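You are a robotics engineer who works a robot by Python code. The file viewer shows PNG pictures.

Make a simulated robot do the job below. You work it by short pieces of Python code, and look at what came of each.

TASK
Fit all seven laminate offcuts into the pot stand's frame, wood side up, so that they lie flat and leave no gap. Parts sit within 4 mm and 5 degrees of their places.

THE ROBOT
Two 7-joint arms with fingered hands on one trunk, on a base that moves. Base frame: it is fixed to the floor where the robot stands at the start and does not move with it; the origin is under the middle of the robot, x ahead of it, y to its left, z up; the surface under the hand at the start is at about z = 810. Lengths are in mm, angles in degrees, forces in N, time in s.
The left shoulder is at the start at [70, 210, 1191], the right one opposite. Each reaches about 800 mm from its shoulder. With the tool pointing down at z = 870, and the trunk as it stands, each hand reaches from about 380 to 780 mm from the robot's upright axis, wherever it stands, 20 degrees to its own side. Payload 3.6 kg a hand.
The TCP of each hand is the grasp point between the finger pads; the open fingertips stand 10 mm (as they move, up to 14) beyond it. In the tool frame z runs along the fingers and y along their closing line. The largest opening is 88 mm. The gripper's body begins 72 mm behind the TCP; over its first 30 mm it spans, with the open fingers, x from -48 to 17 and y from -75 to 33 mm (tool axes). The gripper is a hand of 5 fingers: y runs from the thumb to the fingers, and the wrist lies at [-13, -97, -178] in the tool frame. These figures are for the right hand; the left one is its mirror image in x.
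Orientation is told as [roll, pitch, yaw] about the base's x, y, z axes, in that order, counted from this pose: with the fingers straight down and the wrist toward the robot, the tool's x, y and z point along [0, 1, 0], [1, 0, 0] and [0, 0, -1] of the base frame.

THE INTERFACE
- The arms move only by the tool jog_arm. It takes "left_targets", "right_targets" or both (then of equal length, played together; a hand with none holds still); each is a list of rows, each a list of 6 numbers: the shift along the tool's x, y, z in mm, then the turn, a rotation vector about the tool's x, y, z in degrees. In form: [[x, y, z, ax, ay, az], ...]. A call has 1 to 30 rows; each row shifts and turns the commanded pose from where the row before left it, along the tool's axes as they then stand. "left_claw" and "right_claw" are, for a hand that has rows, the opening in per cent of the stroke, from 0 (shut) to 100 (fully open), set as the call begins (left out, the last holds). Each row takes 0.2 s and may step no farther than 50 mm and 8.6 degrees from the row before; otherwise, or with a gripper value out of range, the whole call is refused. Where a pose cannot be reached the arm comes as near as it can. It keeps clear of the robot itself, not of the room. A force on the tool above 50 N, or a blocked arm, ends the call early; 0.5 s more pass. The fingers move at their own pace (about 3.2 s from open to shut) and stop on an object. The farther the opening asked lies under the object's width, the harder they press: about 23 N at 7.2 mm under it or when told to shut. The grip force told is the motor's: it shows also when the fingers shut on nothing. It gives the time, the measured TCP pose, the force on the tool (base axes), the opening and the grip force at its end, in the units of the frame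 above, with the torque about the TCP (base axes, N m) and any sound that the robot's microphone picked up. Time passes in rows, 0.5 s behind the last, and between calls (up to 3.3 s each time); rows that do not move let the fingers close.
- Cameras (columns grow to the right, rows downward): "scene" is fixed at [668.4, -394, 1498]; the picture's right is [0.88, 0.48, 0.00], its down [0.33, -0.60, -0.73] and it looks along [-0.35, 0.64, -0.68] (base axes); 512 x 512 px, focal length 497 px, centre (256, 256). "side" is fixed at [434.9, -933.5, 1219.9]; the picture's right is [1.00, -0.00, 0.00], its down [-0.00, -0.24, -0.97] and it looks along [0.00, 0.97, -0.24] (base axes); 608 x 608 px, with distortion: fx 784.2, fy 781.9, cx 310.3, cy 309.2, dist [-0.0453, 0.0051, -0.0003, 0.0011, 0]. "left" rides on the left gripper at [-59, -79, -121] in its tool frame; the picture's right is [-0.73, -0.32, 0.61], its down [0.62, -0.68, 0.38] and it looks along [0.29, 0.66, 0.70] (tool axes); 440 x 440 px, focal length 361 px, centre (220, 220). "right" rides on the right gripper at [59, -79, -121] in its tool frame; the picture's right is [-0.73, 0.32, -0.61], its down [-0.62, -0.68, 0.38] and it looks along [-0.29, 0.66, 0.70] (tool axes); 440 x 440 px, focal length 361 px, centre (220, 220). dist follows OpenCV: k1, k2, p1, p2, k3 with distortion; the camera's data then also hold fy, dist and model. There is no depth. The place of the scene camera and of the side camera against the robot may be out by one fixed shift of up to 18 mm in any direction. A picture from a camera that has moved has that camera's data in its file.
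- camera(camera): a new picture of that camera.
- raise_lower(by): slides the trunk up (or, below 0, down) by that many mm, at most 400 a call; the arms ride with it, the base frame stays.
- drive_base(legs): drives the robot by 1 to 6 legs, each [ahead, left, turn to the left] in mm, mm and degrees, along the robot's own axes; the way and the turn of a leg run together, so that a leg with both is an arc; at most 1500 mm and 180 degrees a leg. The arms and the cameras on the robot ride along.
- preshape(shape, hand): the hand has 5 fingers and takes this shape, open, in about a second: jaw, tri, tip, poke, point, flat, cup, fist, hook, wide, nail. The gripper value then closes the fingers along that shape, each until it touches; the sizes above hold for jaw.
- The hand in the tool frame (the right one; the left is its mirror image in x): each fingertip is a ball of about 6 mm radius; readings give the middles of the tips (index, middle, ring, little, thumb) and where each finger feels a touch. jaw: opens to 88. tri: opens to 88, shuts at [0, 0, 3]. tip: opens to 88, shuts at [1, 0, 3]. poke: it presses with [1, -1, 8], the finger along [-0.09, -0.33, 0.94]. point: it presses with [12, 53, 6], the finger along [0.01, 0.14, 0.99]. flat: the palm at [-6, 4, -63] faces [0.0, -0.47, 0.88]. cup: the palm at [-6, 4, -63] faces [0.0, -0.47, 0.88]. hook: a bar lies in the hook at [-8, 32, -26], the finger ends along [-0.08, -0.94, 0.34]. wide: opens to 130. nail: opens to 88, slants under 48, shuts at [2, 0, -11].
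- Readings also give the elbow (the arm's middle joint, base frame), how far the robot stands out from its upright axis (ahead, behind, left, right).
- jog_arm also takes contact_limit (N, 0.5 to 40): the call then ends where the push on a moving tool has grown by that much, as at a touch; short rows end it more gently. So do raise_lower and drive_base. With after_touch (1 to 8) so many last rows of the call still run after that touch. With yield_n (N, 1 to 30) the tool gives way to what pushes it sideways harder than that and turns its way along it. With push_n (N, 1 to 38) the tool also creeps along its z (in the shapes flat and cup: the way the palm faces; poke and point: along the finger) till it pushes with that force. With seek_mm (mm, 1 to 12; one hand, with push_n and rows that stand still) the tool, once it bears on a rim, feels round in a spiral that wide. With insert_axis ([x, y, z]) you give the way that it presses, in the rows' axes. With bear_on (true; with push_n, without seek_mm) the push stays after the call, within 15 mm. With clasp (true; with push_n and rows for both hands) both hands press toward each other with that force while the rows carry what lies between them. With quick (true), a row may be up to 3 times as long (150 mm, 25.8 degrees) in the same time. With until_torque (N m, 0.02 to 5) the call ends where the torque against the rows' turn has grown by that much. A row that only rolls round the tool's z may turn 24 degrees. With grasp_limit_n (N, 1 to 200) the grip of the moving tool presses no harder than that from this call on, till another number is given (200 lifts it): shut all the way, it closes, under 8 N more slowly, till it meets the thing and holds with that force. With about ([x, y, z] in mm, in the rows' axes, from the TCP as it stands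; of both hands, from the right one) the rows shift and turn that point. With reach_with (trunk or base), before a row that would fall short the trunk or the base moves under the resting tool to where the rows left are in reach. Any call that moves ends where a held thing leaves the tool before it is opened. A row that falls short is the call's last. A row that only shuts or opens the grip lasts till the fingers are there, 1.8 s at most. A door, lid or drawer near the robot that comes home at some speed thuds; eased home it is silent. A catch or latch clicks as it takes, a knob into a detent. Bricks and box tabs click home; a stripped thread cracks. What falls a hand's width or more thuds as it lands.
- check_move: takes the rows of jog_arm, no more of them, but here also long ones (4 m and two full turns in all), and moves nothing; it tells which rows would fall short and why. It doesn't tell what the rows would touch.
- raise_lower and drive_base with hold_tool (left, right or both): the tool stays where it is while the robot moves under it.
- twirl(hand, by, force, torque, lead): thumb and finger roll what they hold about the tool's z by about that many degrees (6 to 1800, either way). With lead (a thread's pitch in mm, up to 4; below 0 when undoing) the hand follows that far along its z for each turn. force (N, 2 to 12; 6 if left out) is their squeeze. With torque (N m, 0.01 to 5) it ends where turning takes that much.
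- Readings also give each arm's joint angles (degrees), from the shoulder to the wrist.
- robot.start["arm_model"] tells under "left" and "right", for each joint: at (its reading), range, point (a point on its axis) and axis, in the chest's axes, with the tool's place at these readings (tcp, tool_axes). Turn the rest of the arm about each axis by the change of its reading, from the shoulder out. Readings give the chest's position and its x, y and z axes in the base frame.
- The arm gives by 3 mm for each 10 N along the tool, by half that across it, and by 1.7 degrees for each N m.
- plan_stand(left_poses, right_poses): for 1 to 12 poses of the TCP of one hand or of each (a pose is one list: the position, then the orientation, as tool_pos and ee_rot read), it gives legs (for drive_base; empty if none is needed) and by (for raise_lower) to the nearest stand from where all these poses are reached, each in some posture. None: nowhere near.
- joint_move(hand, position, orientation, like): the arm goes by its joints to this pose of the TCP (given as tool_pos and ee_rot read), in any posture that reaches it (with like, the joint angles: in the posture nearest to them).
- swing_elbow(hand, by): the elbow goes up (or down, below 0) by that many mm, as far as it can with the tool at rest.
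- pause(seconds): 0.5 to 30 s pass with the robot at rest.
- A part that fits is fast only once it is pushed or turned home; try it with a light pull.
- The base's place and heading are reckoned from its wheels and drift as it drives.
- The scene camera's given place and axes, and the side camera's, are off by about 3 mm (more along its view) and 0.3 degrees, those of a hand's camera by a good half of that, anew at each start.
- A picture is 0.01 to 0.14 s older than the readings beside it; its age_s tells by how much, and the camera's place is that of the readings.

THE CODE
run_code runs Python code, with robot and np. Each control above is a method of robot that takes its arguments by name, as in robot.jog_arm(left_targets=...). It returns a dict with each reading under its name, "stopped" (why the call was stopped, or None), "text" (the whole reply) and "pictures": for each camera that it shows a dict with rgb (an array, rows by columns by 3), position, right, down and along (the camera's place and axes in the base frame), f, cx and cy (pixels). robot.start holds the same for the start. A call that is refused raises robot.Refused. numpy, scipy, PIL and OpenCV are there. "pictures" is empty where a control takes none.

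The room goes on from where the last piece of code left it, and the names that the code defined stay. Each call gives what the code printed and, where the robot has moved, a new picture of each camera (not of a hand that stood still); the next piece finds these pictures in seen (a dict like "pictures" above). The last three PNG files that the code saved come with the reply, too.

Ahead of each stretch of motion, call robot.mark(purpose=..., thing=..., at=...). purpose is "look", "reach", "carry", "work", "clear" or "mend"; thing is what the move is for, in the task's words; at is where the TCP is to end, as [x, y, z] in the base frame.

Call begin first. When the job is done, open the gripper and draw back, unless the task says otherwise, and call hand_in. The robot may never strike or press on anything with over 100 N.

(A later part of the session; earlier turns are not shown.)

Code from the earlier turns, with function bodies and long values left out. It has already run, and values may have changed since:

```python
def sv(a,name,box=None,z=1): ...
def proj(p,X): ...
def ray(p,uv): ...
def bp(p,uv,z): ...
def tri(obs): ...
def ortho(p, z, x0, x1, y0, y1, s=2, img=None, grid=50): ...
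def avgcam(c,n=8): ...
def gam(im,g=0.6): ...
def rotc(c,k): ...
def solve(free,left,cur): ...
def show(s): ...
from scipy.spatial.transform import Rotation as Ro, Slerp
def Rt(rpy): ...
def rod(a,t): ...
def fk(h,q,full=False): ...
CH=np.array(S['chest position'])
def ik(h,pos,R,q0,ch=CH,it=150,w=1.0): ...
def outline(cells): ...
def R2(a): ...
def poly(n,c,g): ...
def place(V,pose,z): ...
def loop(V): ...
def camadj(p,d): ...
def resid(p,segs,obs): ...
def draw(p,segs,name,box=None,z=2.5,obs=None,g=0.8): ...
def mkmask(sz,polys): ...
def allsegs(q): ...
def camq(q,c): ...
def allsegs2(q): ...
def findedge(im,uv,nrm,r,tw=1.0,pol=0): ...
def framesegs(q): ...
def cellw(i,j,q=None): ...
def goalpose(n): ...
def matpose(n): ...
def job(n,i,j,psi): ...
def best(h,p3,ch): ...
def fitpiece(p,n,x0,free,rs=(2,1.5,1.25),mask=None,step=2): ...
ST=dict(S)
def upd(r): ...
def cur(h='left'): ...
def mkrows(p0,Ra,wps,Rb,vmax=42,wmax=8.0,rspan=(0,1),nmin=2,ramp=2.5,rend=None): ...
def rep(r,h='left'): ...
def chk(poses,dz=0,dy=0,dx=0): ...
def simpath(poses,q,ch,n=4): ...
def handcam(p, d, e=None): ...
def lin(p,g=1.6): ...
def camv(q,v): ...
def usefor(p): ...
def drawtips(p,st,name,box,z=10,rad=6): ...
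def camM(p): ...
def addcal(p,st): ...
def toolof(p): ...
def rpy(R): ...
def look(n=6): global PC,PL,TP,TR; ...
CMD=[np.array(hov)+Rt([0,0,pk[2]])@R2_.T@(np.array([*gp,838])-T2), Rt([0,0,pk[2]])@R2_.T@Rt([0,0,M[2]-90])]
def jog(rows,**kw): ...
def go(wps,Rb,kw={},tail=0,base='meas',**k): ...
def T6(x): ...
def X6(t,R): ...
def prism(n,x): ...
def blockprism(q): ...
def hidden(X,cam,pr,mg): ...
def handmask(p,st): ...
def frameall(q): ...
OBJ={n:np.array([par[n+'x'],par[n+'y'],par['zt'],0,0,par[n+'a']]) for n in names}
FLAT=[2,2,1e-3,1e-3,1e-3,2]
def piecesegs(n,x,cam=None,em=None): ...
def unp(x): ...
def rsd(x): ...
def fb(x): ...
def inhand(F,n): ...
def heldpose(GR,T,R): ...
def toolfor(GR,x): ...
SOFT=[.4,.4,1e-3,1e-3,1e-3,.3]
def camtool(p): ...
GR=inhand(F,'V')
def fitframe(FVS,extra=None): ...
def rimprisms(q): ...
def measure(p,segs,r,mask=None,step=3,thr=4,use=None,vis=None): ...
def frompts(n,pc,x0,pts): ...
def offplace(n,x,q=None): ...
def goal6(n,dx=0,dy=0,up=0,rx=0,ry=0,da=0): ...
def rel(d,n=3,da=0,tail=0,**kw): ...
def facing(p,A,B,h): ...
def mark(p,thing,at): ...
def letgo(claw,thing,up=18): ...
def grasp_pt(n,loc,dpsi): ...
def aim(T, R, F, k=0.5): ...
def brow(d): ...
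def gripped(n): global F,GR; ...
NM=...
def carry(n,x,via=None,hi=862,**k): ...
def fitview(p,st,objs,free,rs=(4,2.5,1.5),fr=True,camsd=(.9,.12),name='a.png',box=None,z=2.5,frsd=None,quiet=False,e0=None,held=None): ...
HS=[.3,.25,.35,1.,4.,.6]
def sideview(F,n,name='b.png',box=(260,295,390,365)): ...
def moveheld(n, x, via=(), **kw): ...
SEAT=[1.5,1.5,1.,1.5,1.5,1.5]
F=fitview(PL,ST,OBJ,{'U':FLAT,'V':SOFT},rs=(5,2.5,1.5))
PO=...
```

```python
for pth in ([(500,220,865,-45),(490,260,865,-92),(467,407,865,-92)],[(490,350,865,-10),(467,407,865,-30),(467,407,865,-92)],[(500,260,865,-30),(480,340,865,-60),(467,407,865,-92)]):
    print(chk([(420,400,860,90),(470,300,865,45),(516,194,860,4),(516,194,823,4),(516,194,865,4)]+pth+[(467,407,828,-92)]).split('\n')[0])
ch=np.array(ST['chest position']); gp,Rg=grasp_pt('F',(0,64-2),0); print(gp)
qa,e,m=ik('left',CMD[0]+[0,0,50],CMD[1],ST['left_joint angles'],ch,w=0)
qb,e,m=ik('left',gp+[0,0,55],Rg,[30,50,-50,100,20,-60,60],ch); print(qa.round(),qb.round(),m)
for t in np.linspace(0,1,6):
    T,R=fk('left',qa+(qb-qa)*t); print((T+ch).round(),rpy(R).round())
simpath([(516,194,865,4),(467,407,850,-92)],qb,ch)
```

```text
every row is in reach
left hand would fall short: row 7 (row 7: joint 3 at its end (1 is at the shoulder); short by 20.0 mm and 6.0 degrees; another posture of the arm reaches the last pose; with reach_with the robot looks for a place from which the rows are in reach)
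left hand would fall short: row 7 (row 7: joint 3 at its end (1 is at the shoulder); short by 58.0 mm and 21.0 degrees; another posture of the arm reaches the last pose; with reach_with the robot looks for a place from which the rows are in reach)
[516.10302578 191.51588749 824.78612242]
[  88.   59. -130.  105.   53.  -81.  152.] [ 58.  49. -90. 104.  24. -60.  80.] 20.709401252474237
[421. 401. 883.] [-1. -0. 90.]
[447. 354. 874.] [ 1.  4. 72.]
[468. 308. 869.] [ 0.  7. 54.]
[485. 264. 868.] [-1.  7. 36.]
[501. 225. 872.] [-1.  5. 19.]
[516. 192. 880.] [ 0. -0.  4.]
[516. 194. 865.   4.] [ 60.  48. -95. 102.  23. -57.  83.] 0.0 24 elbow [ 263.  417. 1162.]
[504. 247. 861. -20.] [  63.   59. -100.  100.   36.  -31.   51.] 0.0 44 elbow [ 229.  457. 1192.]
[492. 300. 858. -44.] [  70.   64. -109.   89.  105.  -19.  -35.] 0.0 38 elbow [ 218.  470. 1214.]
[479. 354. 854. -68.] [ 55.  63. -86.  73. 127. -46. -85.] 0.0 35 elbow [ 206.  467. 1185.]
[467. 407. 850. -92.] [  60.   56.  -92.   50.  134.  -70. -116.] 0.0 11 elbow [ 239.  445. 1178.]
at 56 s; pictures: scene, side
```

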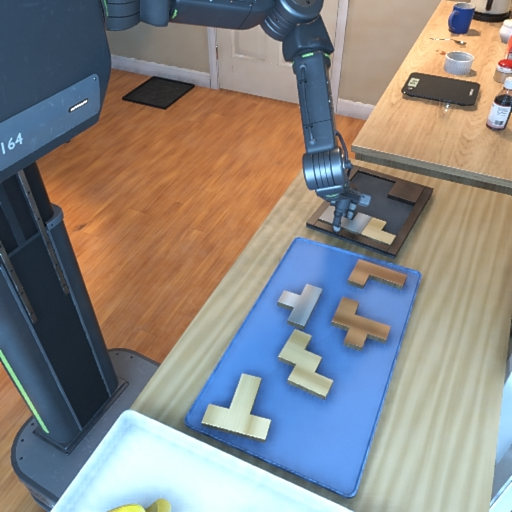

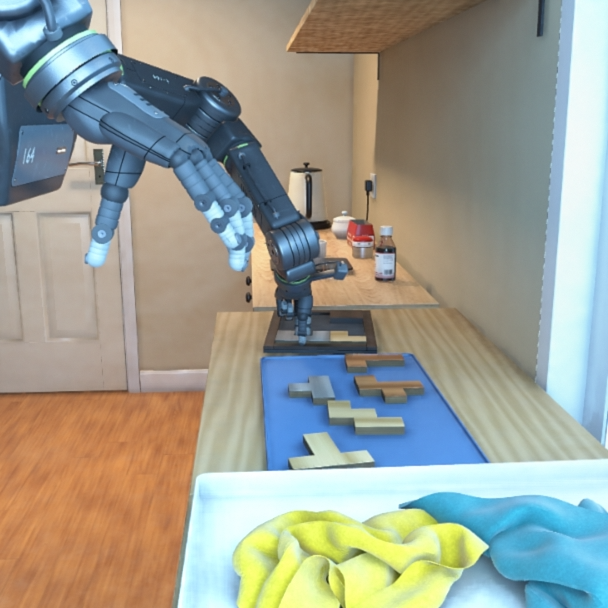

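```python
def reach(n,loc,dpsi,claw=None,hi=865,hov=20,via=None,**k):
    global F
    gp,Rg=grasp_pt(n,loc,dpsi); mark('reach',NM[n],gp); T=gp+[0,0,hov]
    low=CMD[0][2]<845
    rows=[brow([0,0,d]) for d in(4,10)] if low else []; p=CMD[0]+[0,0,14*low]; u=(T-p)*[1,1,0]; u/=np.linalg.norm(u)
    rows+=mkrows(p,CMD[1],[np.r_[(p+u*20)[:2],hi]]+([np.r_[via,hi]] if via else [])+[np.r_[(T-u*20)[:2],hi],T],Rg,**{**dict(rspan=(.02,.96),vmax=42,wmax=8.35,ramp=2,rend=3),**k})
    txt=robot.check_move(left_targets=rows+[[0,0,hov+3,0,0,0]])['text'].split('\n')[0]; print(len(rows),txt); assert txt.startswith('every')
    r=jog(rows,**({} if claw is None else dict(left_claw=claw)))
    F=fitview(PL,ST,{m:OBJ[m] for m in OBJ if OBJ[m][1]<350},{n:[4,4,1e-3,1e-3,1e-3,2]},fr=False,rs=(8,3,1.5)); OBJ[n]=F['o'][n]
    return r
r=reach('F',(0,62.5),0)
```

```text
15 every row is in reach
t 59.8 stopped: None
{'tool_pos': [515.8, 191.3, 846.2], 'ee_rot': [-0.1, -0.1, 4.2], 'ft_force': [-0.2, 0.9, 0.1], 'moment': [-0.01, -0.02, 0.0], 'opening': 38.7, 'gripper_force': 0.0, 'shape': 'tri', 'fingertips': [[-8.2, 24.8, 3.4], [5.9, 25.1, 3.5], [20.8, -6.0, -47.3], [30.8, -7.2, -52.0], [0.9, -25.6, 2.6]], 'joint angles': [78.7, 41.1, -124.0, 100.0, 22.4, -50.4, 104.1], 'elbow': [309.7, 394.9, 1211.4]} chest [2.6, -1.8, 1277.0] {"left joints allow a turn about the tool's z of": [150.0, -120.0]}
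tool by cam [516.22 192.22 845.56] [-0.18 -0.1   4.29] | read [515.8, 191.3, 846.2] [-0.1, -0.1, 4.2] | cam spread [0. 0. 0.]
cam-cmd [0.16 0.2  0.78] [-0.18 -0.1   0.04]
cam corr [-0.53 -1.49  0.06 -0.01  0.   -0.  ] {'L': (77, 0.14), 't': (60, 0.07), 'F': (239, 0.12)}
  tool [515.69 190.69 845.61] [-0.19 -0.1   4.28]  - cmd [-0.37 -1.32  0.82] [-0.19 -0.1   0.03]
  F d [ 0.36  0.4  -0.   -0.    0.    0.24] sd [0.15 0.22 0.   0.   0.   0.13] [521.06 130.08 824.79  -0.     0.     4.49]
at 60 s; pictures: scene, left, side, a.png
```

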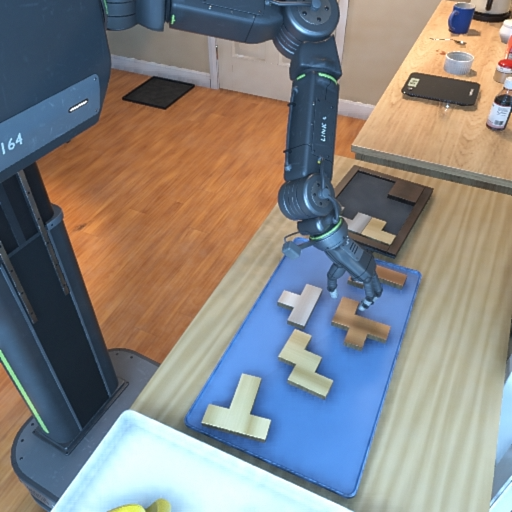

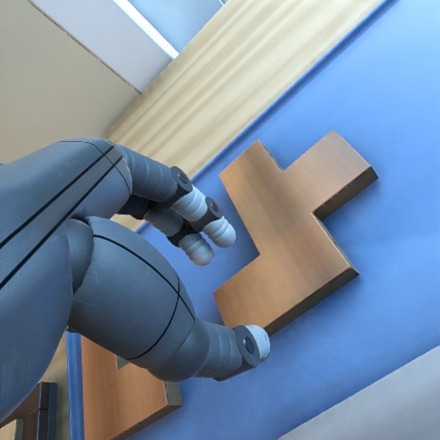

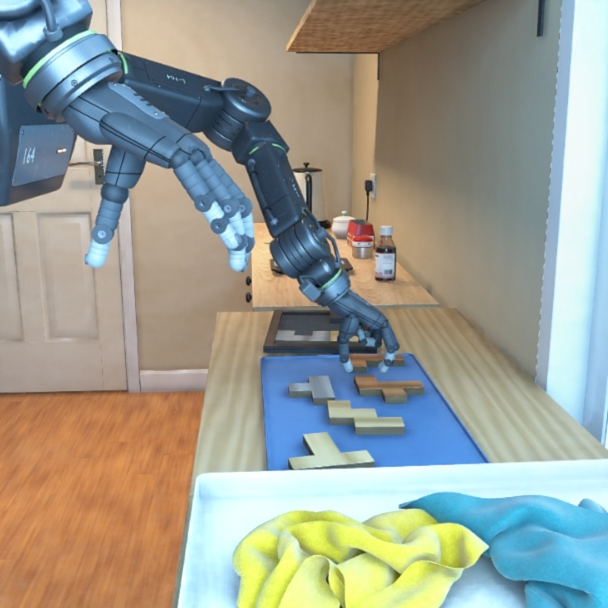

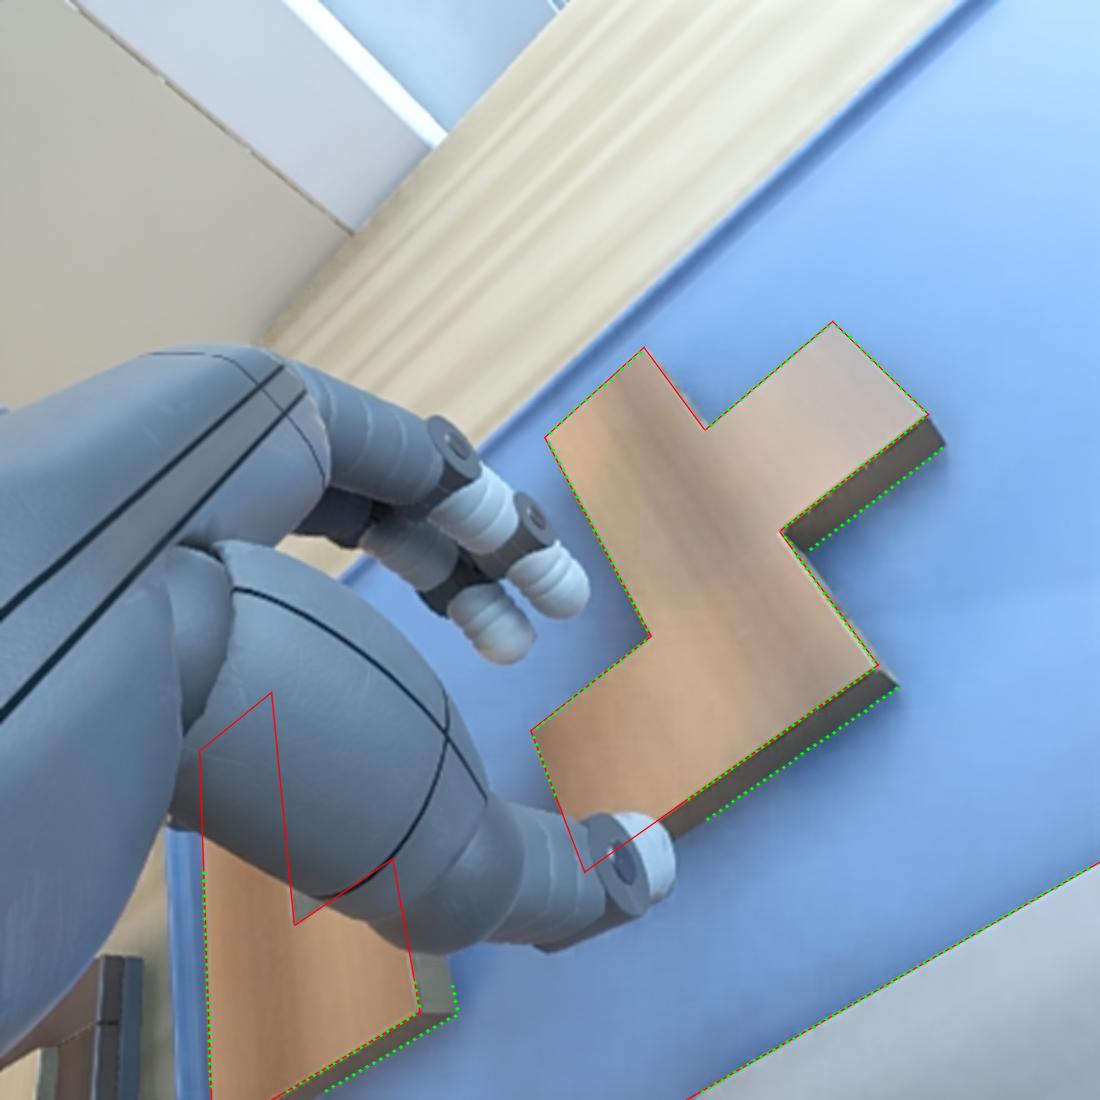

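```python
def matobjs(n): return {m:OBJ[m] for m in OBJ if OBJ[m][1]<350 or m==n}
def descend(n,loc,dpsi,dz,k=.6):
    global F,GP
    gp,Rg=grasp_pt(n,loc,dpsi); GP=gp+[0,0,dz]; T,R=aim(GP,Rg,F,k)
    r=go([T],R,base='cmd',vmax=8,ramp=1.5,rend=3)
    F=fitview(PL,ST,matobjs(n),{n:SOFT},fr=False,rs=(7,3,1.5)); print('miss',(GP-F['tool'][0]).round(2))
    assert not r['stopped'] and 'left_touch' not in r and np.abs(GP-F['tool'][0]).max()<2.5
def grip(n,claw,force,wait=3):
    global F,GR
    r=jog([brow(GP-F['tool'][0])]+[[0.]*6]*wait,left_claw=claw,grasp_limit_n=force)
    F=fitview(PL,ST,matobjs(n),{n:FLAT},fr=False,rs=(7,3,1.5)); OBJ[n]=F['o'][n]; GR=inhand(F,n); print('in hand',X6(*GR).round(2))
    fitview(PL,ST,matobjs(n),{n:HS},fr=False,name=None,e0=F['e'],held=(n,GR))
descend('F',(0,63),0,-.9)
grip('F',20,16)
```

```text
4 rows; aim [516.35 193.68 823.39] [0.11 0.06 4.47]
t 61.2 stopped: None
{'tool_pos': [514.9, 193.5, 824.4], 'ee_rot': [-0.1, -0.1, 4.2], 'ft_force': [-0.7, -0.4, 0.0], 'moment': [-0.01, -0.03, -0.02], 'opening': 38.7, 'gripper_force': 0.0, 'shape': 'tri', 'fingertips': [[-8.2, 24.8, 3.4], [5.9, 25.1, 3.5], [20.8, -6.0, -47.3], [30.8, -7.2, -52.0], [0.9, -25.6, 2.6]], 'joint angles': [76.6, 39.6, -125.1, 96.9, 20.0, -48.7, 106.6], 'elbow': [312.8, 384.0, 1200.6]} chest [2.0, -1.6, 1275.8] {"left joints allow a turn about the tool's z of": [140.0, -120.0]}
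tool by cam [515.5  193.78 824.53] [-0.06 -0.07  4.24] | read [514.9, 193.5, 824.4] [-0.1, -0.1, 4.2] | cam spread [0. 0. 0.]
cam-cmd [-0.85  0.1   1.14] [-0.18 -0.13 -0.24]
cam corr [-1.13 -1.29  0.13 -0.04 -0.01  0.1 ] {'L': (88, 0.17), 't': (74, 0.13), 'F': (239, 0.21)}
  tool [514.28 192.54 824.63] [-0.1  -0.08  4.33]  - cmd [-2.06 -1.14  1.24] [-0.22 -0.14 -0.14]
  F d [-0.01 -0.06 -0.   -0.    0.   -0.1 ] sd [0.15 0.21 0.   0.   0.   0.1 ] [521.04 130.03 824.79  -0.     0.     4.39]
miss [ 1.84  0.35 -0.74]
t 62.6 stopped: None
{'tool_pos': [517.9, 193.2, 824.6], 'ee_rot': [-0.1, -0.1, 4.2], 'ft_force': [-0.5, -0.2, -0.4], 'mean force': [0.02, 0.01, 0.44], 'moment': [-0.01, 0.0, 0.03], 'opening': 25.4, 'gripper_force': 16.2, 'shape': 'tri', 'fingertips': [[-7.7, 18.7, 3.0], [7.2, 18.5, 3.3], [21.0, -5.8, -51.6], [29.2, -7.6, -56.0], [-0.2, -18.7, 1.9]], 'touch': [[-7.5, 16.4, 2.4], [6.7, 14.9, 2.5], None, None, [0.4, -15.8, 2.2]], 'joint angles': [76.4, 39.3, -125.0, 96.1, 20.1, -48.3, 106.4], 'elbow': [310.7, 385.8, 1201.9]} chest [2.1, -1.5, 1275.8] {"left joints allow a turn about the tool's z of": [140.0, -120.0]}
tool by cam [517.16 194.   823.55] [-0.04  0.01  4.29] | read [517.9, 193.2, 824.6] [-0.1, -0.1, 4.2] | cam spread [0. 0. 0.]
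cam-cmd [-1.03 -0.03  0.9 ] [-0.15 -0.05 -0.18]
cam corr [-0.28 -1.02 -0.18 -0.05 -0.05  0.06] {'L': (86, 0.15), 't': (68, 0.1), 'F': (228, 0.18)}
  tool [516.92 192.94 823.38] [-0.09 -0.04  4.35]  - cmd [-1.26 -1.09  0.73] [-0.21 -0.1  -0.12]
  F d [ 1.62 -0.25 -0.   -0.    0.    0.17] sd [0.16 0.25 0.   0.   0.   0.12] [522.67 129.83 824.79  -0.     0.     4.67]
in hand [ -63.36    0.95   -1.31 -179.91   -0.04   89.68]
cam corr [-0.19 -0.84 -0.28 -0.05 -0.01  0.04] {'L': (86, 0.12), 't': (68, 0.09), 'F': (228, 0.13)}
  tool [516.95 193.11 823.22] [-0.08  0.01  4.33]  - cmd [-1.24 -0.92  0.57] [-0.2  -0.05 -0.14]
  F d [ 0.01 -0.03  0.2   0.13 -0.38  0.03] sd [0.07 0.15 0.23 0.15 0.18 0.1 ] [522.63 130.03 824.84  -0.37   0.17   4.62]
at 63 s; pictures: scene, left, side, a.png
```

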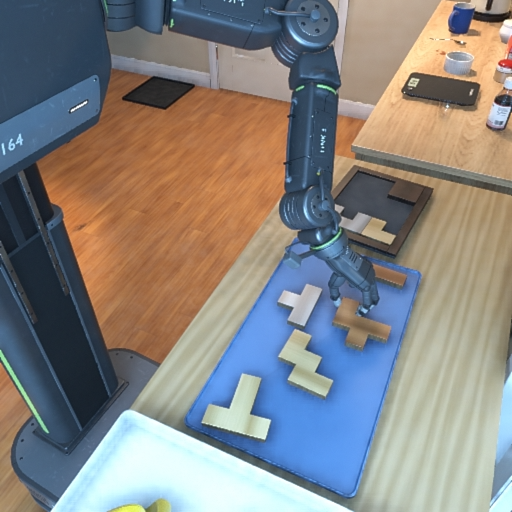

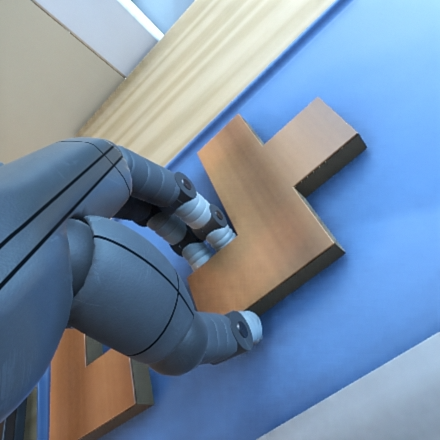

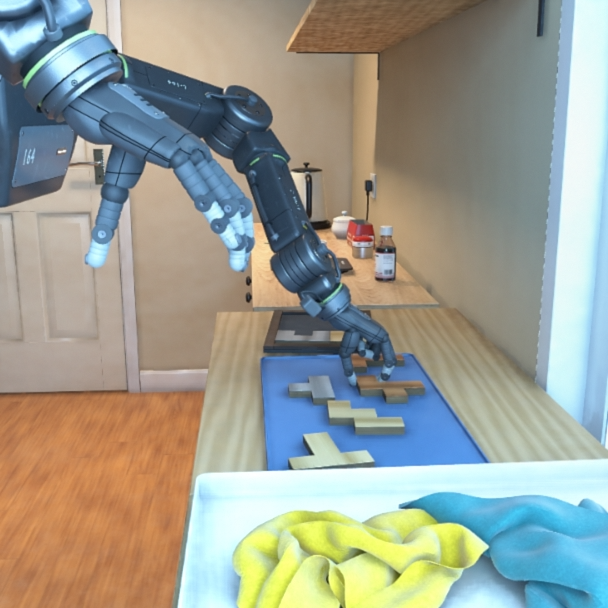

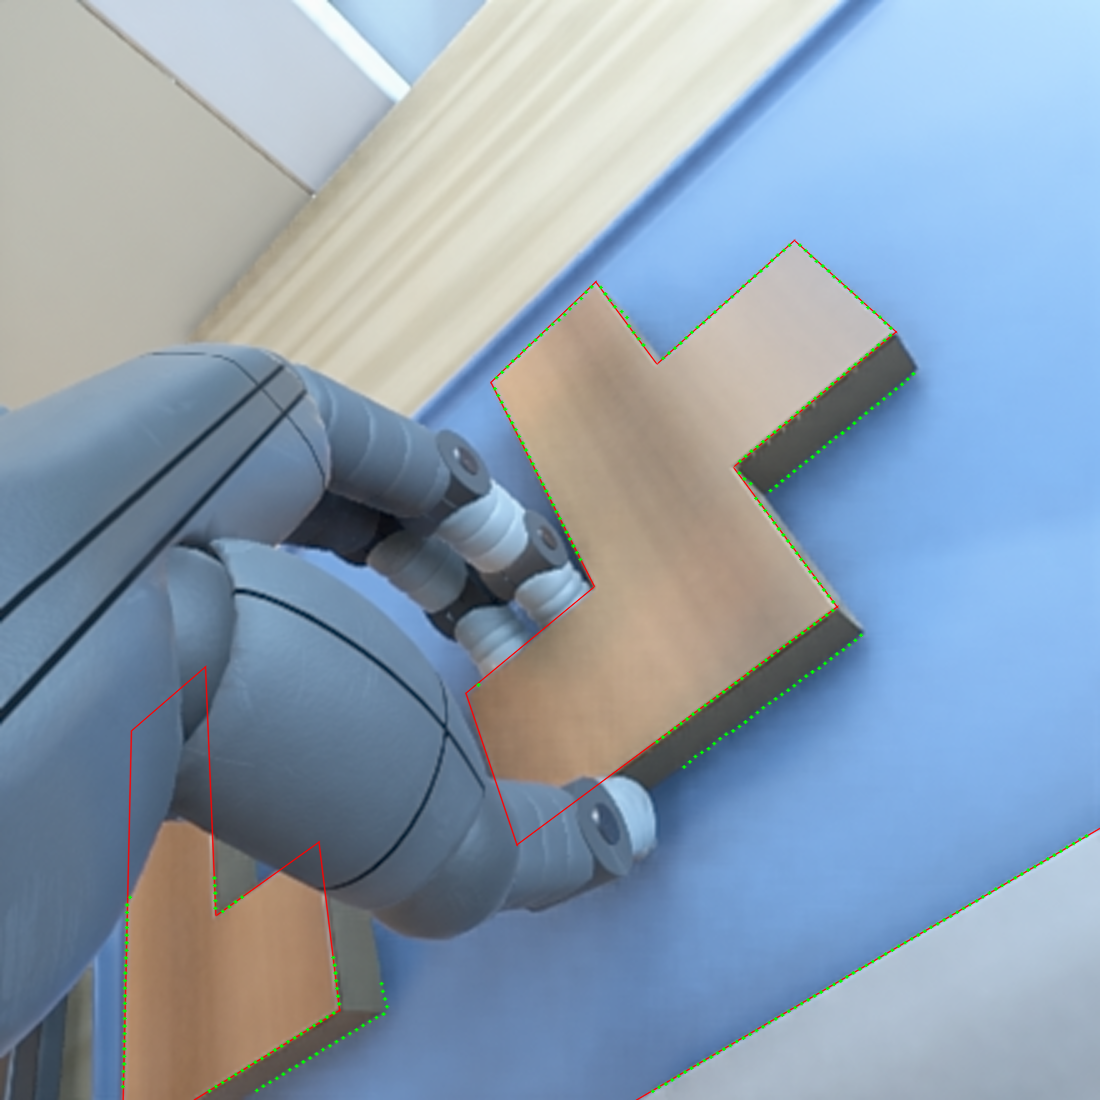

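```python
mark('carry',NM['F'],toolfor(GR,goal6('F'))[0])
r=jog([brow([0,0,d]) for d in(2,4.5,7.5,11,11)])
F=fitview(PL,ST,matobjs('F'),{'F':[.4,.4,.6,3,6,1]},fr=False,held=('F',GR),rs=(12,6,3,1.5))
sv(robot.camera(camera='side')['pictures']['side']['rgb'],'b.png',(320,310,450,420),8)
for pth in ([(500,220,865,-45),(490,260,865,-92),(467,407,860,-92)],[(500,260,865,-45),(480,340,865,-92),(467,407,860,-92)]):
    print(chk(pth+[(467,407,828,-92),(467,370,828,-92)]).split('\n')[0])
```

```text
t 64.2 stopped: None
{'tool_pos': [518.6, 195.9, 859.4], 'ee_rot': [-0.1, -0.1, 4.2], 'ft_force': [-0.6, -0.8, -0.5], 'moment': [0.01, 0.02, -0.03], 'opening': 25.3, 'gripper_force': 15.9, 'shape': 'tri', 'fingertips': [[-6.6, 18.6, 2.9], [7.2, 18.5, 3.3], [21.7, -4.4, -54.5], [31.4, -3.9, -59.5], [-0.2, -18.7, 1.9]], 'touch': [[-6.7, 16.2, 3.4], [7.2, 14.5, 2.9], None, None, [-0.1, -16.0, 2.4]], 'joint angles': [80.9, 42.3, -124.3, 101.7, 24.1, -50.6, 102.8], 'elbow': [307.9, 395.0, 1219.5]} chest [2.1, -1.5, 1275.8] {"left joints allow a turn about the tool's z of": [150.0, -120.0]}
tool by cam [518.1  195.3  858.03] [-0.05 -0.06  4.31] | read [518.6, 195.9, 859.4] [-0.1, -0.1, 4.2] | cam spread [0. 0. 0.]
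cam-cmd [-0.09  1.28 -0.62] [-0.16 -0.12 -0.16]
cam corr [-0.13 -0.49 -0.06 -0.03  0.02 -0.  ] {'L': (74, 0.14), 't': (48, 0.05), 'F': (220, 0.17)}
  tool [517.94 194.75 857.92] [-0.08 -0.05  4.3 ]  - cmd [-0.25  0.72 -0.73] [-0.19 -0.1  -0.17]
  F d [-0.39 -0.02  0.35  0.75  2.41 -0.78] sd [0.09 0.2  0.32 0.17 0.2  0.13] [524.56 131.21 856.28   2.44   0.71   5.42]
every row is in reach
every row is in reach
at 64 s; pictures: scene, left, side, a.png, b.png
```

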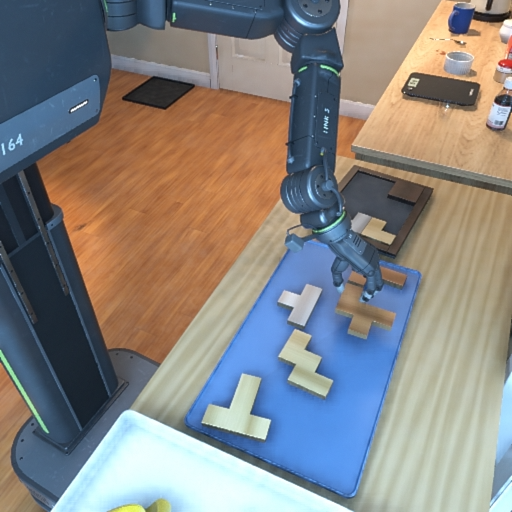

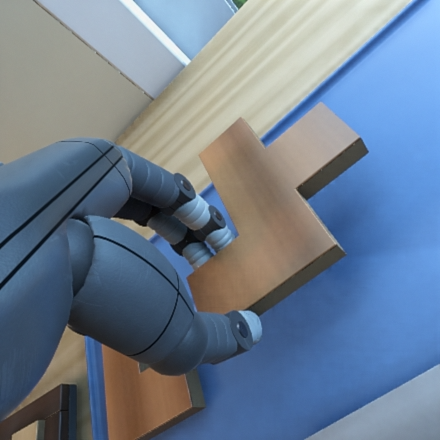

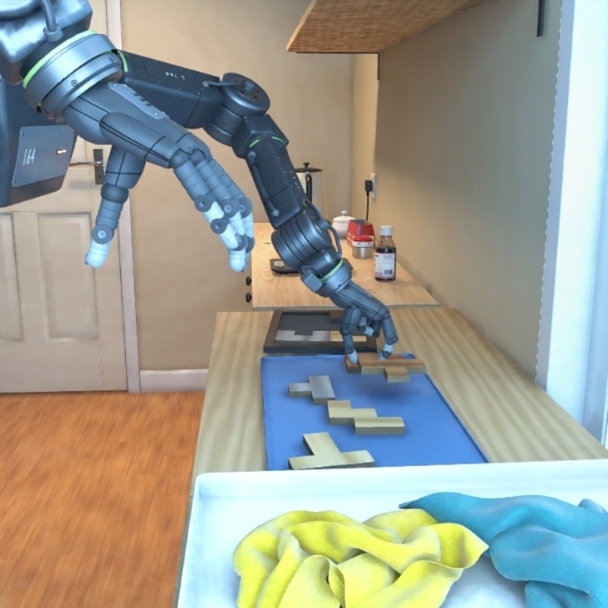

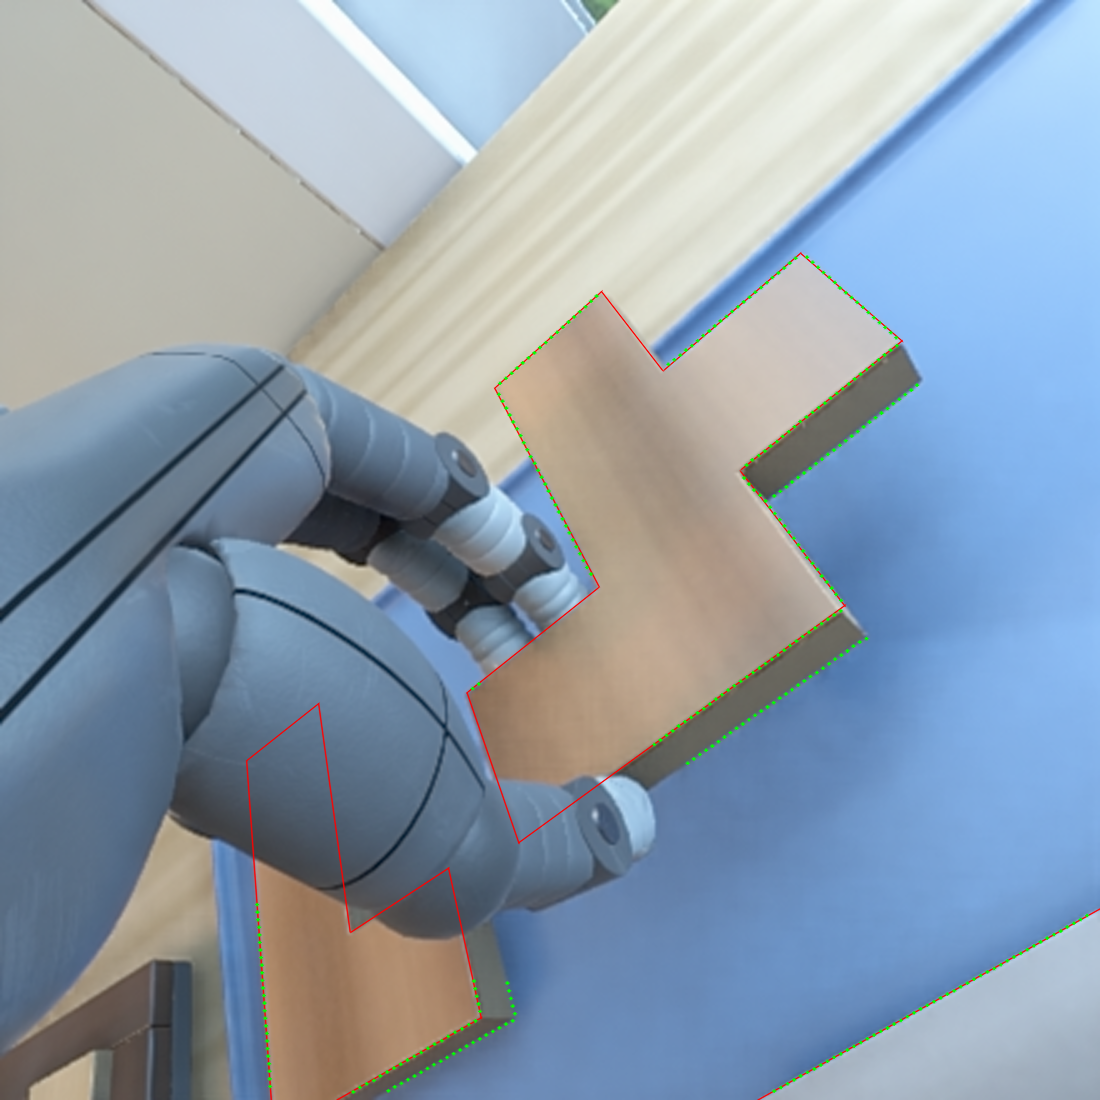

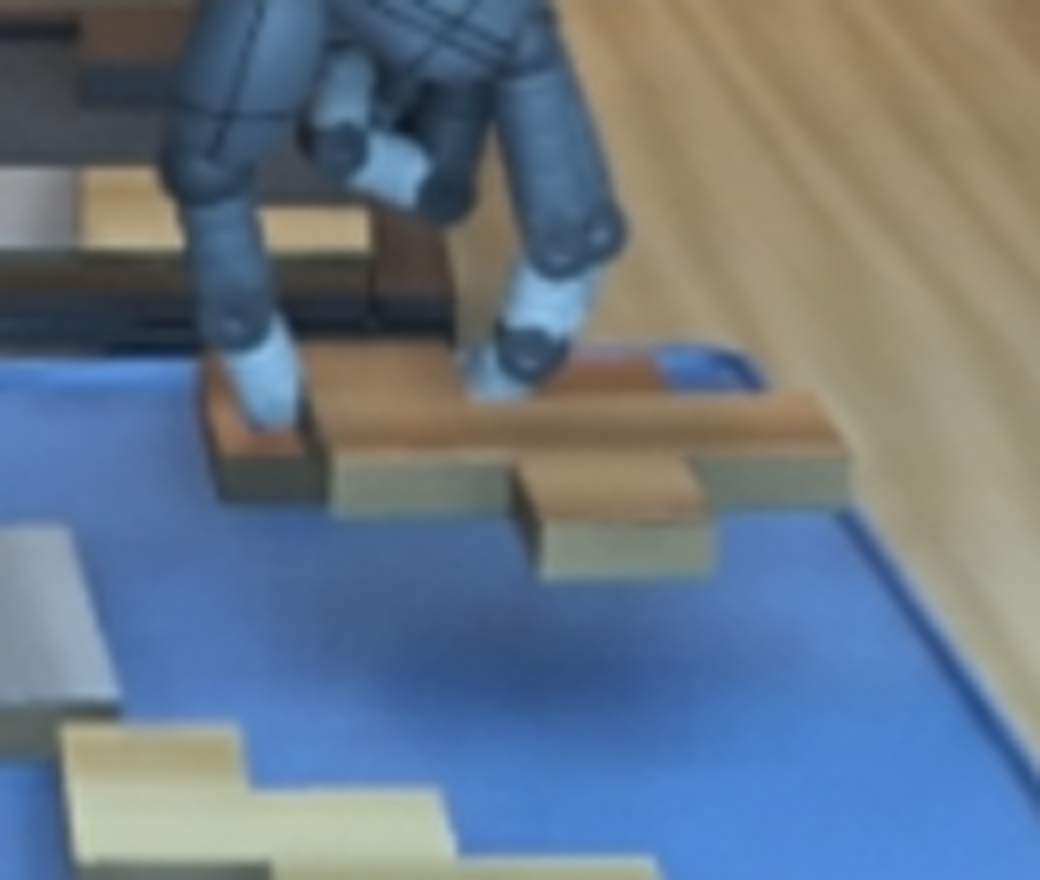

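```python
G1=inhand(F,'F')
T,R=toolfor(GR,goal6('F',3,36,32)); D=np.array([-8,125,0.]); Tq=T-D
rows=mkrows(CMD[0],CMD[1],[(500,260,866),Tq],R,rspan=(0,.7),vmax=30,wmax=8.35,ramp=2.5)
txt=robot.check_move(left_targets=rows+[[0,0,32,0,0,0],[0,37,0,0,0,0]])['text'].split('\n')[0]; print(txt); assert txt.startswith('every')
r=jog(rows); assert not r['stopped']
b0=np.array(ST['robot x, y, heading'])
r=upd(robot.drive_base(legs=[[-8,125,0]])); rep(r); b1=np.array(r['robot x, y, heading']); print(b0,b1)
Q=Ro.from_euler('z',b1[2]-b0[2],degrees=True).as_matrix(); CMD[0]=Q@(CMD[0]-np.r_[b0[:2],0])+np.r_[b1[:2],0]; CMD[1]=Q@CMD[1]
look()
F=fitview(PL,ST,OBJ,{'F':HS},held=('F',G1),rs=(10,6,3,1.5),camsd=(3,.4))
```

```text
every row is in reach
t 69.5 stopped: None
{'tool_pos': [467.7, 409.6, 859.4], 'ee_rot': [0.0, -0.1, -92.2], 'ft_force': [0.8, 0.3, -1.0], 'moment': [-0.03, -0.02, 0.01], 'opening': 24.9, 'gripper_force': 16.3, 'shape': 'tri', 'fingertips': [[-6.6, 18.6, 2.9], [8.0, 17.5, 2.7], [21.7, -4.4, -54.5], [31.4, -3.9, -59.5], [-1.0, -20.0, 2.7]], 'touch': [[-7.4, 16.4, 3.0], [7.6, 14.7, 2.7], None, None, [-1.1, -15.9, 1.4]], 'joint angles': [58.8, 57.6, -87.4, 53.1, 130.3, -71.4, -113.8], 'elbow': [232.5, 452.8, 1180.1]} chest [1.4, 0.3, 1277.2] {"left joints allow a turn about the tool's z of": [20.0, -60.0]}
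tool by cam [467.65 409.03 861.12] [ -0.06  -0.2  -92.14] | read [467.7, 409.6, 859.4] [0.0, -0.1, -92.2] | cam spread [0. 0. 0.]
cam-cmd [0.84 0.25 1.63] [ 0.03 -0.17  0.12]
t 71.5 stopped: None
{'tool_pos': [460.9, 529.6, 861.5], 'ee_rot': [0.0, -0.1, -92.2], 'ft_force': [-0.4, -0.5, -0.6], 'moment': [0.02, 0.0, 0.06], 'opening': 24.5, 'gripper_force': 16.3, 'shape': 'tri', 'fingertips': [[-6.6, 18.6, 2.9], [7.1, 18.5, 2.8], [21.7, -4.4, -54.5], [31.4, -3.9, -59.5], [1.1, -18.4, 2.0]], 'touch': [[-7.8, 15.0, 3.2], [6.6, 14.9, 3.2], None, None, [1.3, -16.5, 2.0]], 'joint angles': [58.8, 57.6, -87.4, 53.1, 130.3, -71.4, -113.8], 'elbow': [224.9, 576.3, 1179.5]} chest [-6.1, 120.6, 1276.4] {}
[-0.1  0.2  0. ] [ -9.4 122.   -0.3]
tool by cam [460.64 530.01 860.05] [ -0.19  -0.17 -92.24] | read [460.9, 529.6, 861.5] [0.0, -0.1, -92.2] | cam spread [0. 0. 0.]
cam corr [-1.2   0.61 -1.39 -0.12 -0.29  0.11] {'V': (2, 0.22), 'L': (41, 0.32), 't': (60, 0.38), 'F': (228, 0.28), 'W': (59, 0.4), 'T': (18, 0.49), 'U': (105, 0.18), '#': (192, 0.36)}
  tool [460.19 530.46 859.11] [  0.1   -0.29 -92.14]  - cmd [ 0.55  2.33 -0.38] [ 0.2  -0.25  0.43]
  F d [ 0.93 -0.13  0.02  0.34 -0.62  1.38] sd [0.08 0.16 0.25 0.17 0.23 0.11] | off place [ 4.71 33.09 29.78  0.74 -2.03 -0.47]
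at 72 s; pictures: scene, right, left, side, a.png
```

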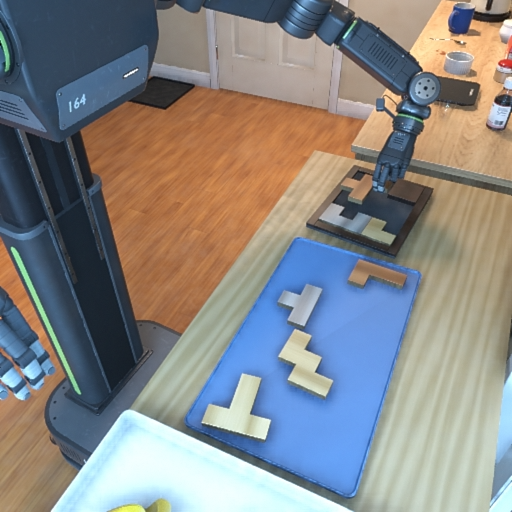

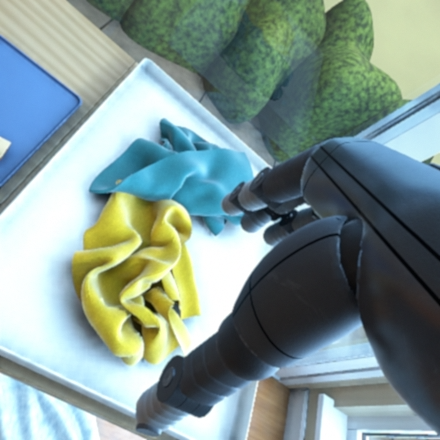

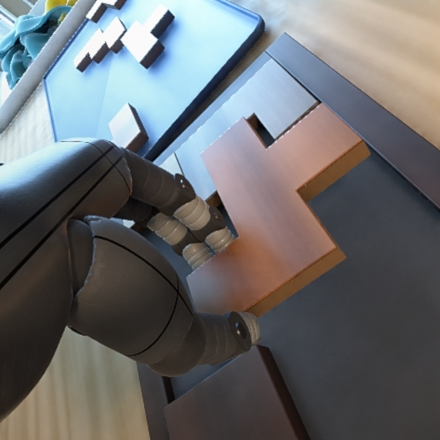

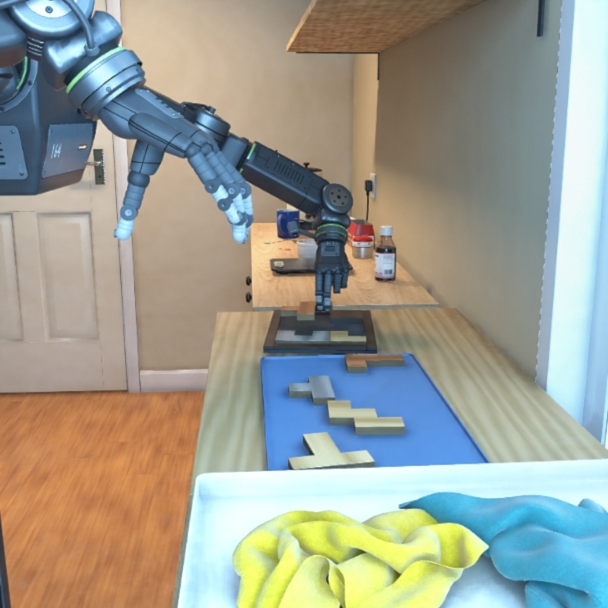

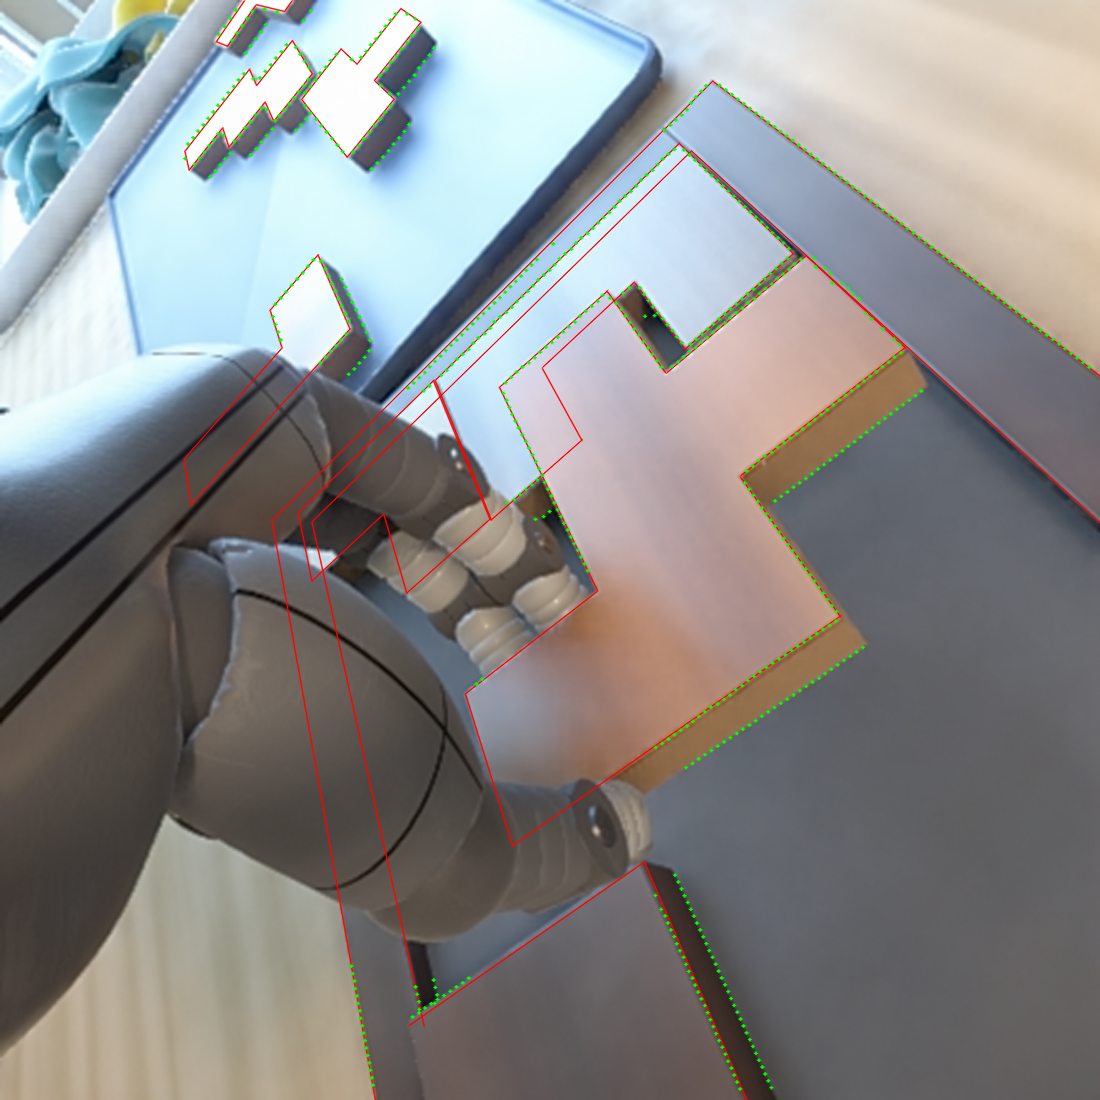

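```python
HS=[1.,.4,.4,1.5,4.,2.]
def frobjs(n): return {m:OBJ[m] for m in OBJ if OBJ[m][1]>350 or m==n}
def seeheld(n,others=None,rs=(7,3,1.5),G=None,**k):
    global F
    G=G or inhand(F,n); fr_={m:SOFT for m in frobjs(n) if m!=n}; fr_.update(others or {})
    F0=fitview(PL,ST,frobjs(n),{n:HS},held=(n,G),rs=rs[:-1],camsd=(1.3,.2),quiet=True,name=None)
    # pull the depth in the fingers back to what was measured at the grasp
    t,R=inhand(F0,n); c=np.array([0,0,3.]); a=GR[1].T@(c-GR[0]); b=R.T@(c-t)
    t=t+R@((b-a)*np.abs(GR[1].T@[0,1,1.])*.7)
    F=fitview(PL,ST,frobjs(n),{n:HS,**fr_},held=(n,(t,R)),rs=(2.5,1.5),camsd=(1.3,.2),e0=F0['e'],**k)
seeheld('F',name='b.png')
r=moveheld('F',goal6('F',3.2,14,14,0,-5,-1),via=[goal6('F',3.2,16,24,0,-5,-1)],vmax=8,rend=3,ramp=1.5,rspan=(0,.7))
seeheld('F'); sideview(F,'F','c.png')
```

```text
cam corr [-1.26  1.51 -1.27 -0.26 -0.18  0.32] {'V': (2, 0.09), 'F': (226, 0.26), 'U': (105, 0.14), '#': (190, 0.24)}
  tool [460.22 531.28 859.34] [  0.    -0.43 -91.92]  - cmd [ 0.58  3.15 -0.16] [ 0.09 -0.4   0.65]
  F d [ 0.07 -0.08  0.19 -0.05  0.23 -0.06] sd [0.08 0.19 0.29 0.18 0.22 0.11] | off place [ 4.85 33.87 30.23  0.66 -1.98 -0.35]
  V d [ 0.    0.08 -0.   -0.    0.   -0.04] sd [0.4  0.34 0.   0.   0.   0.29] | off place [ 0.69 -0.8  -0.    0.   -0.   -0.59]
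  U d [ 0.2   0.08 -0.    0.   -0.    0.26] sd [0.16 0.24 0.   0.   0.   0.19] | off place [ 1.32  0.49 -0.   -0.    0.   -0.53]
5 rows; aim [457.57 507.96 844.66] [  2.94  -0.57 -93.28]
t 73.0 stopped: None
{'tool_pos': [458.7, 509.3, 846.9], 'ee_rot': [2.9, -0.7, -92.8], 'ft_force': [-0.8, -0.3, -2.0], 'moment': [-0.03, -0.01, -0.02], 'opening': 24.1, 'gripper_force': 15.8, 'shape': 'tri', 'fingertips': [[-7.5, 17.2, 3.6], [8.4, 18.2, 3.2], [21.7, -4.4, -54.5], [31.4, -3.9, -59.5], [0.4, -19.6, 3.1]], 'touch': [[-7.2, 14.8, 3.7], [7.2, 15.2, 2.6], None, None, [0.5, -17.1, 2.8]], 'joint angles': [55.7, 58.4, -86.1, 58.0, 130.5, -65.6, -114.6], 'elbow': [218.1, 577.3, 1172.4]} chest [-6.5, 122.2, 1276.2] {"left joints allow a turn about the tool's z of": [70.0, -60.0]}
tool by cam [459.   510.68 844.81] [  2.88  -0.65 -92.92] | read [458.7, 509.3, 846.9] [2.9, -0.7, -92.8] | cam spread [0. 0. 0.]
cam-cmd [1.43 2.72 0.15] [-0.06 -0.08  0.36]
cam corr [-1.39  1.38 -1.53 -0.37 -0.12  0.39] {'F': (231, 0.21), 'U': (107, 0.12), '#': (231, 0.24)}
  tool [458.44 511.72 843.96] [  3.02  -1.01 -92.53]  - cmd [ 0.87  3.75 -0.71] [ 0.08 -0.44  0.75]
  F d [-0.01 -0.67  0.32 -0.02  0.03 -0.02] sd [0.08 0.17 0.29 0.18 0.23 0.11] | off place [ 3.88 14.51 13.56 -1.53 -5.58  0.77]
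  V d [ 0.  0.  0.  0. -0.  0.] sd [0.4 0.4 0.  0.  0.  0.3] | off place [ 0.7  -0.9   0.   -0.    0.   -0.55]
  U d [ 0.12  0.21 -0.    0.   -0.    0.28] sd [0.14 0.21 0.   0.   0.   0.18] | off place [ 1.24  0.61 -0.   -0.    0.   -0.52]
at 73 s; pictures: scene, left, side, b.png, a.png, c.png
```

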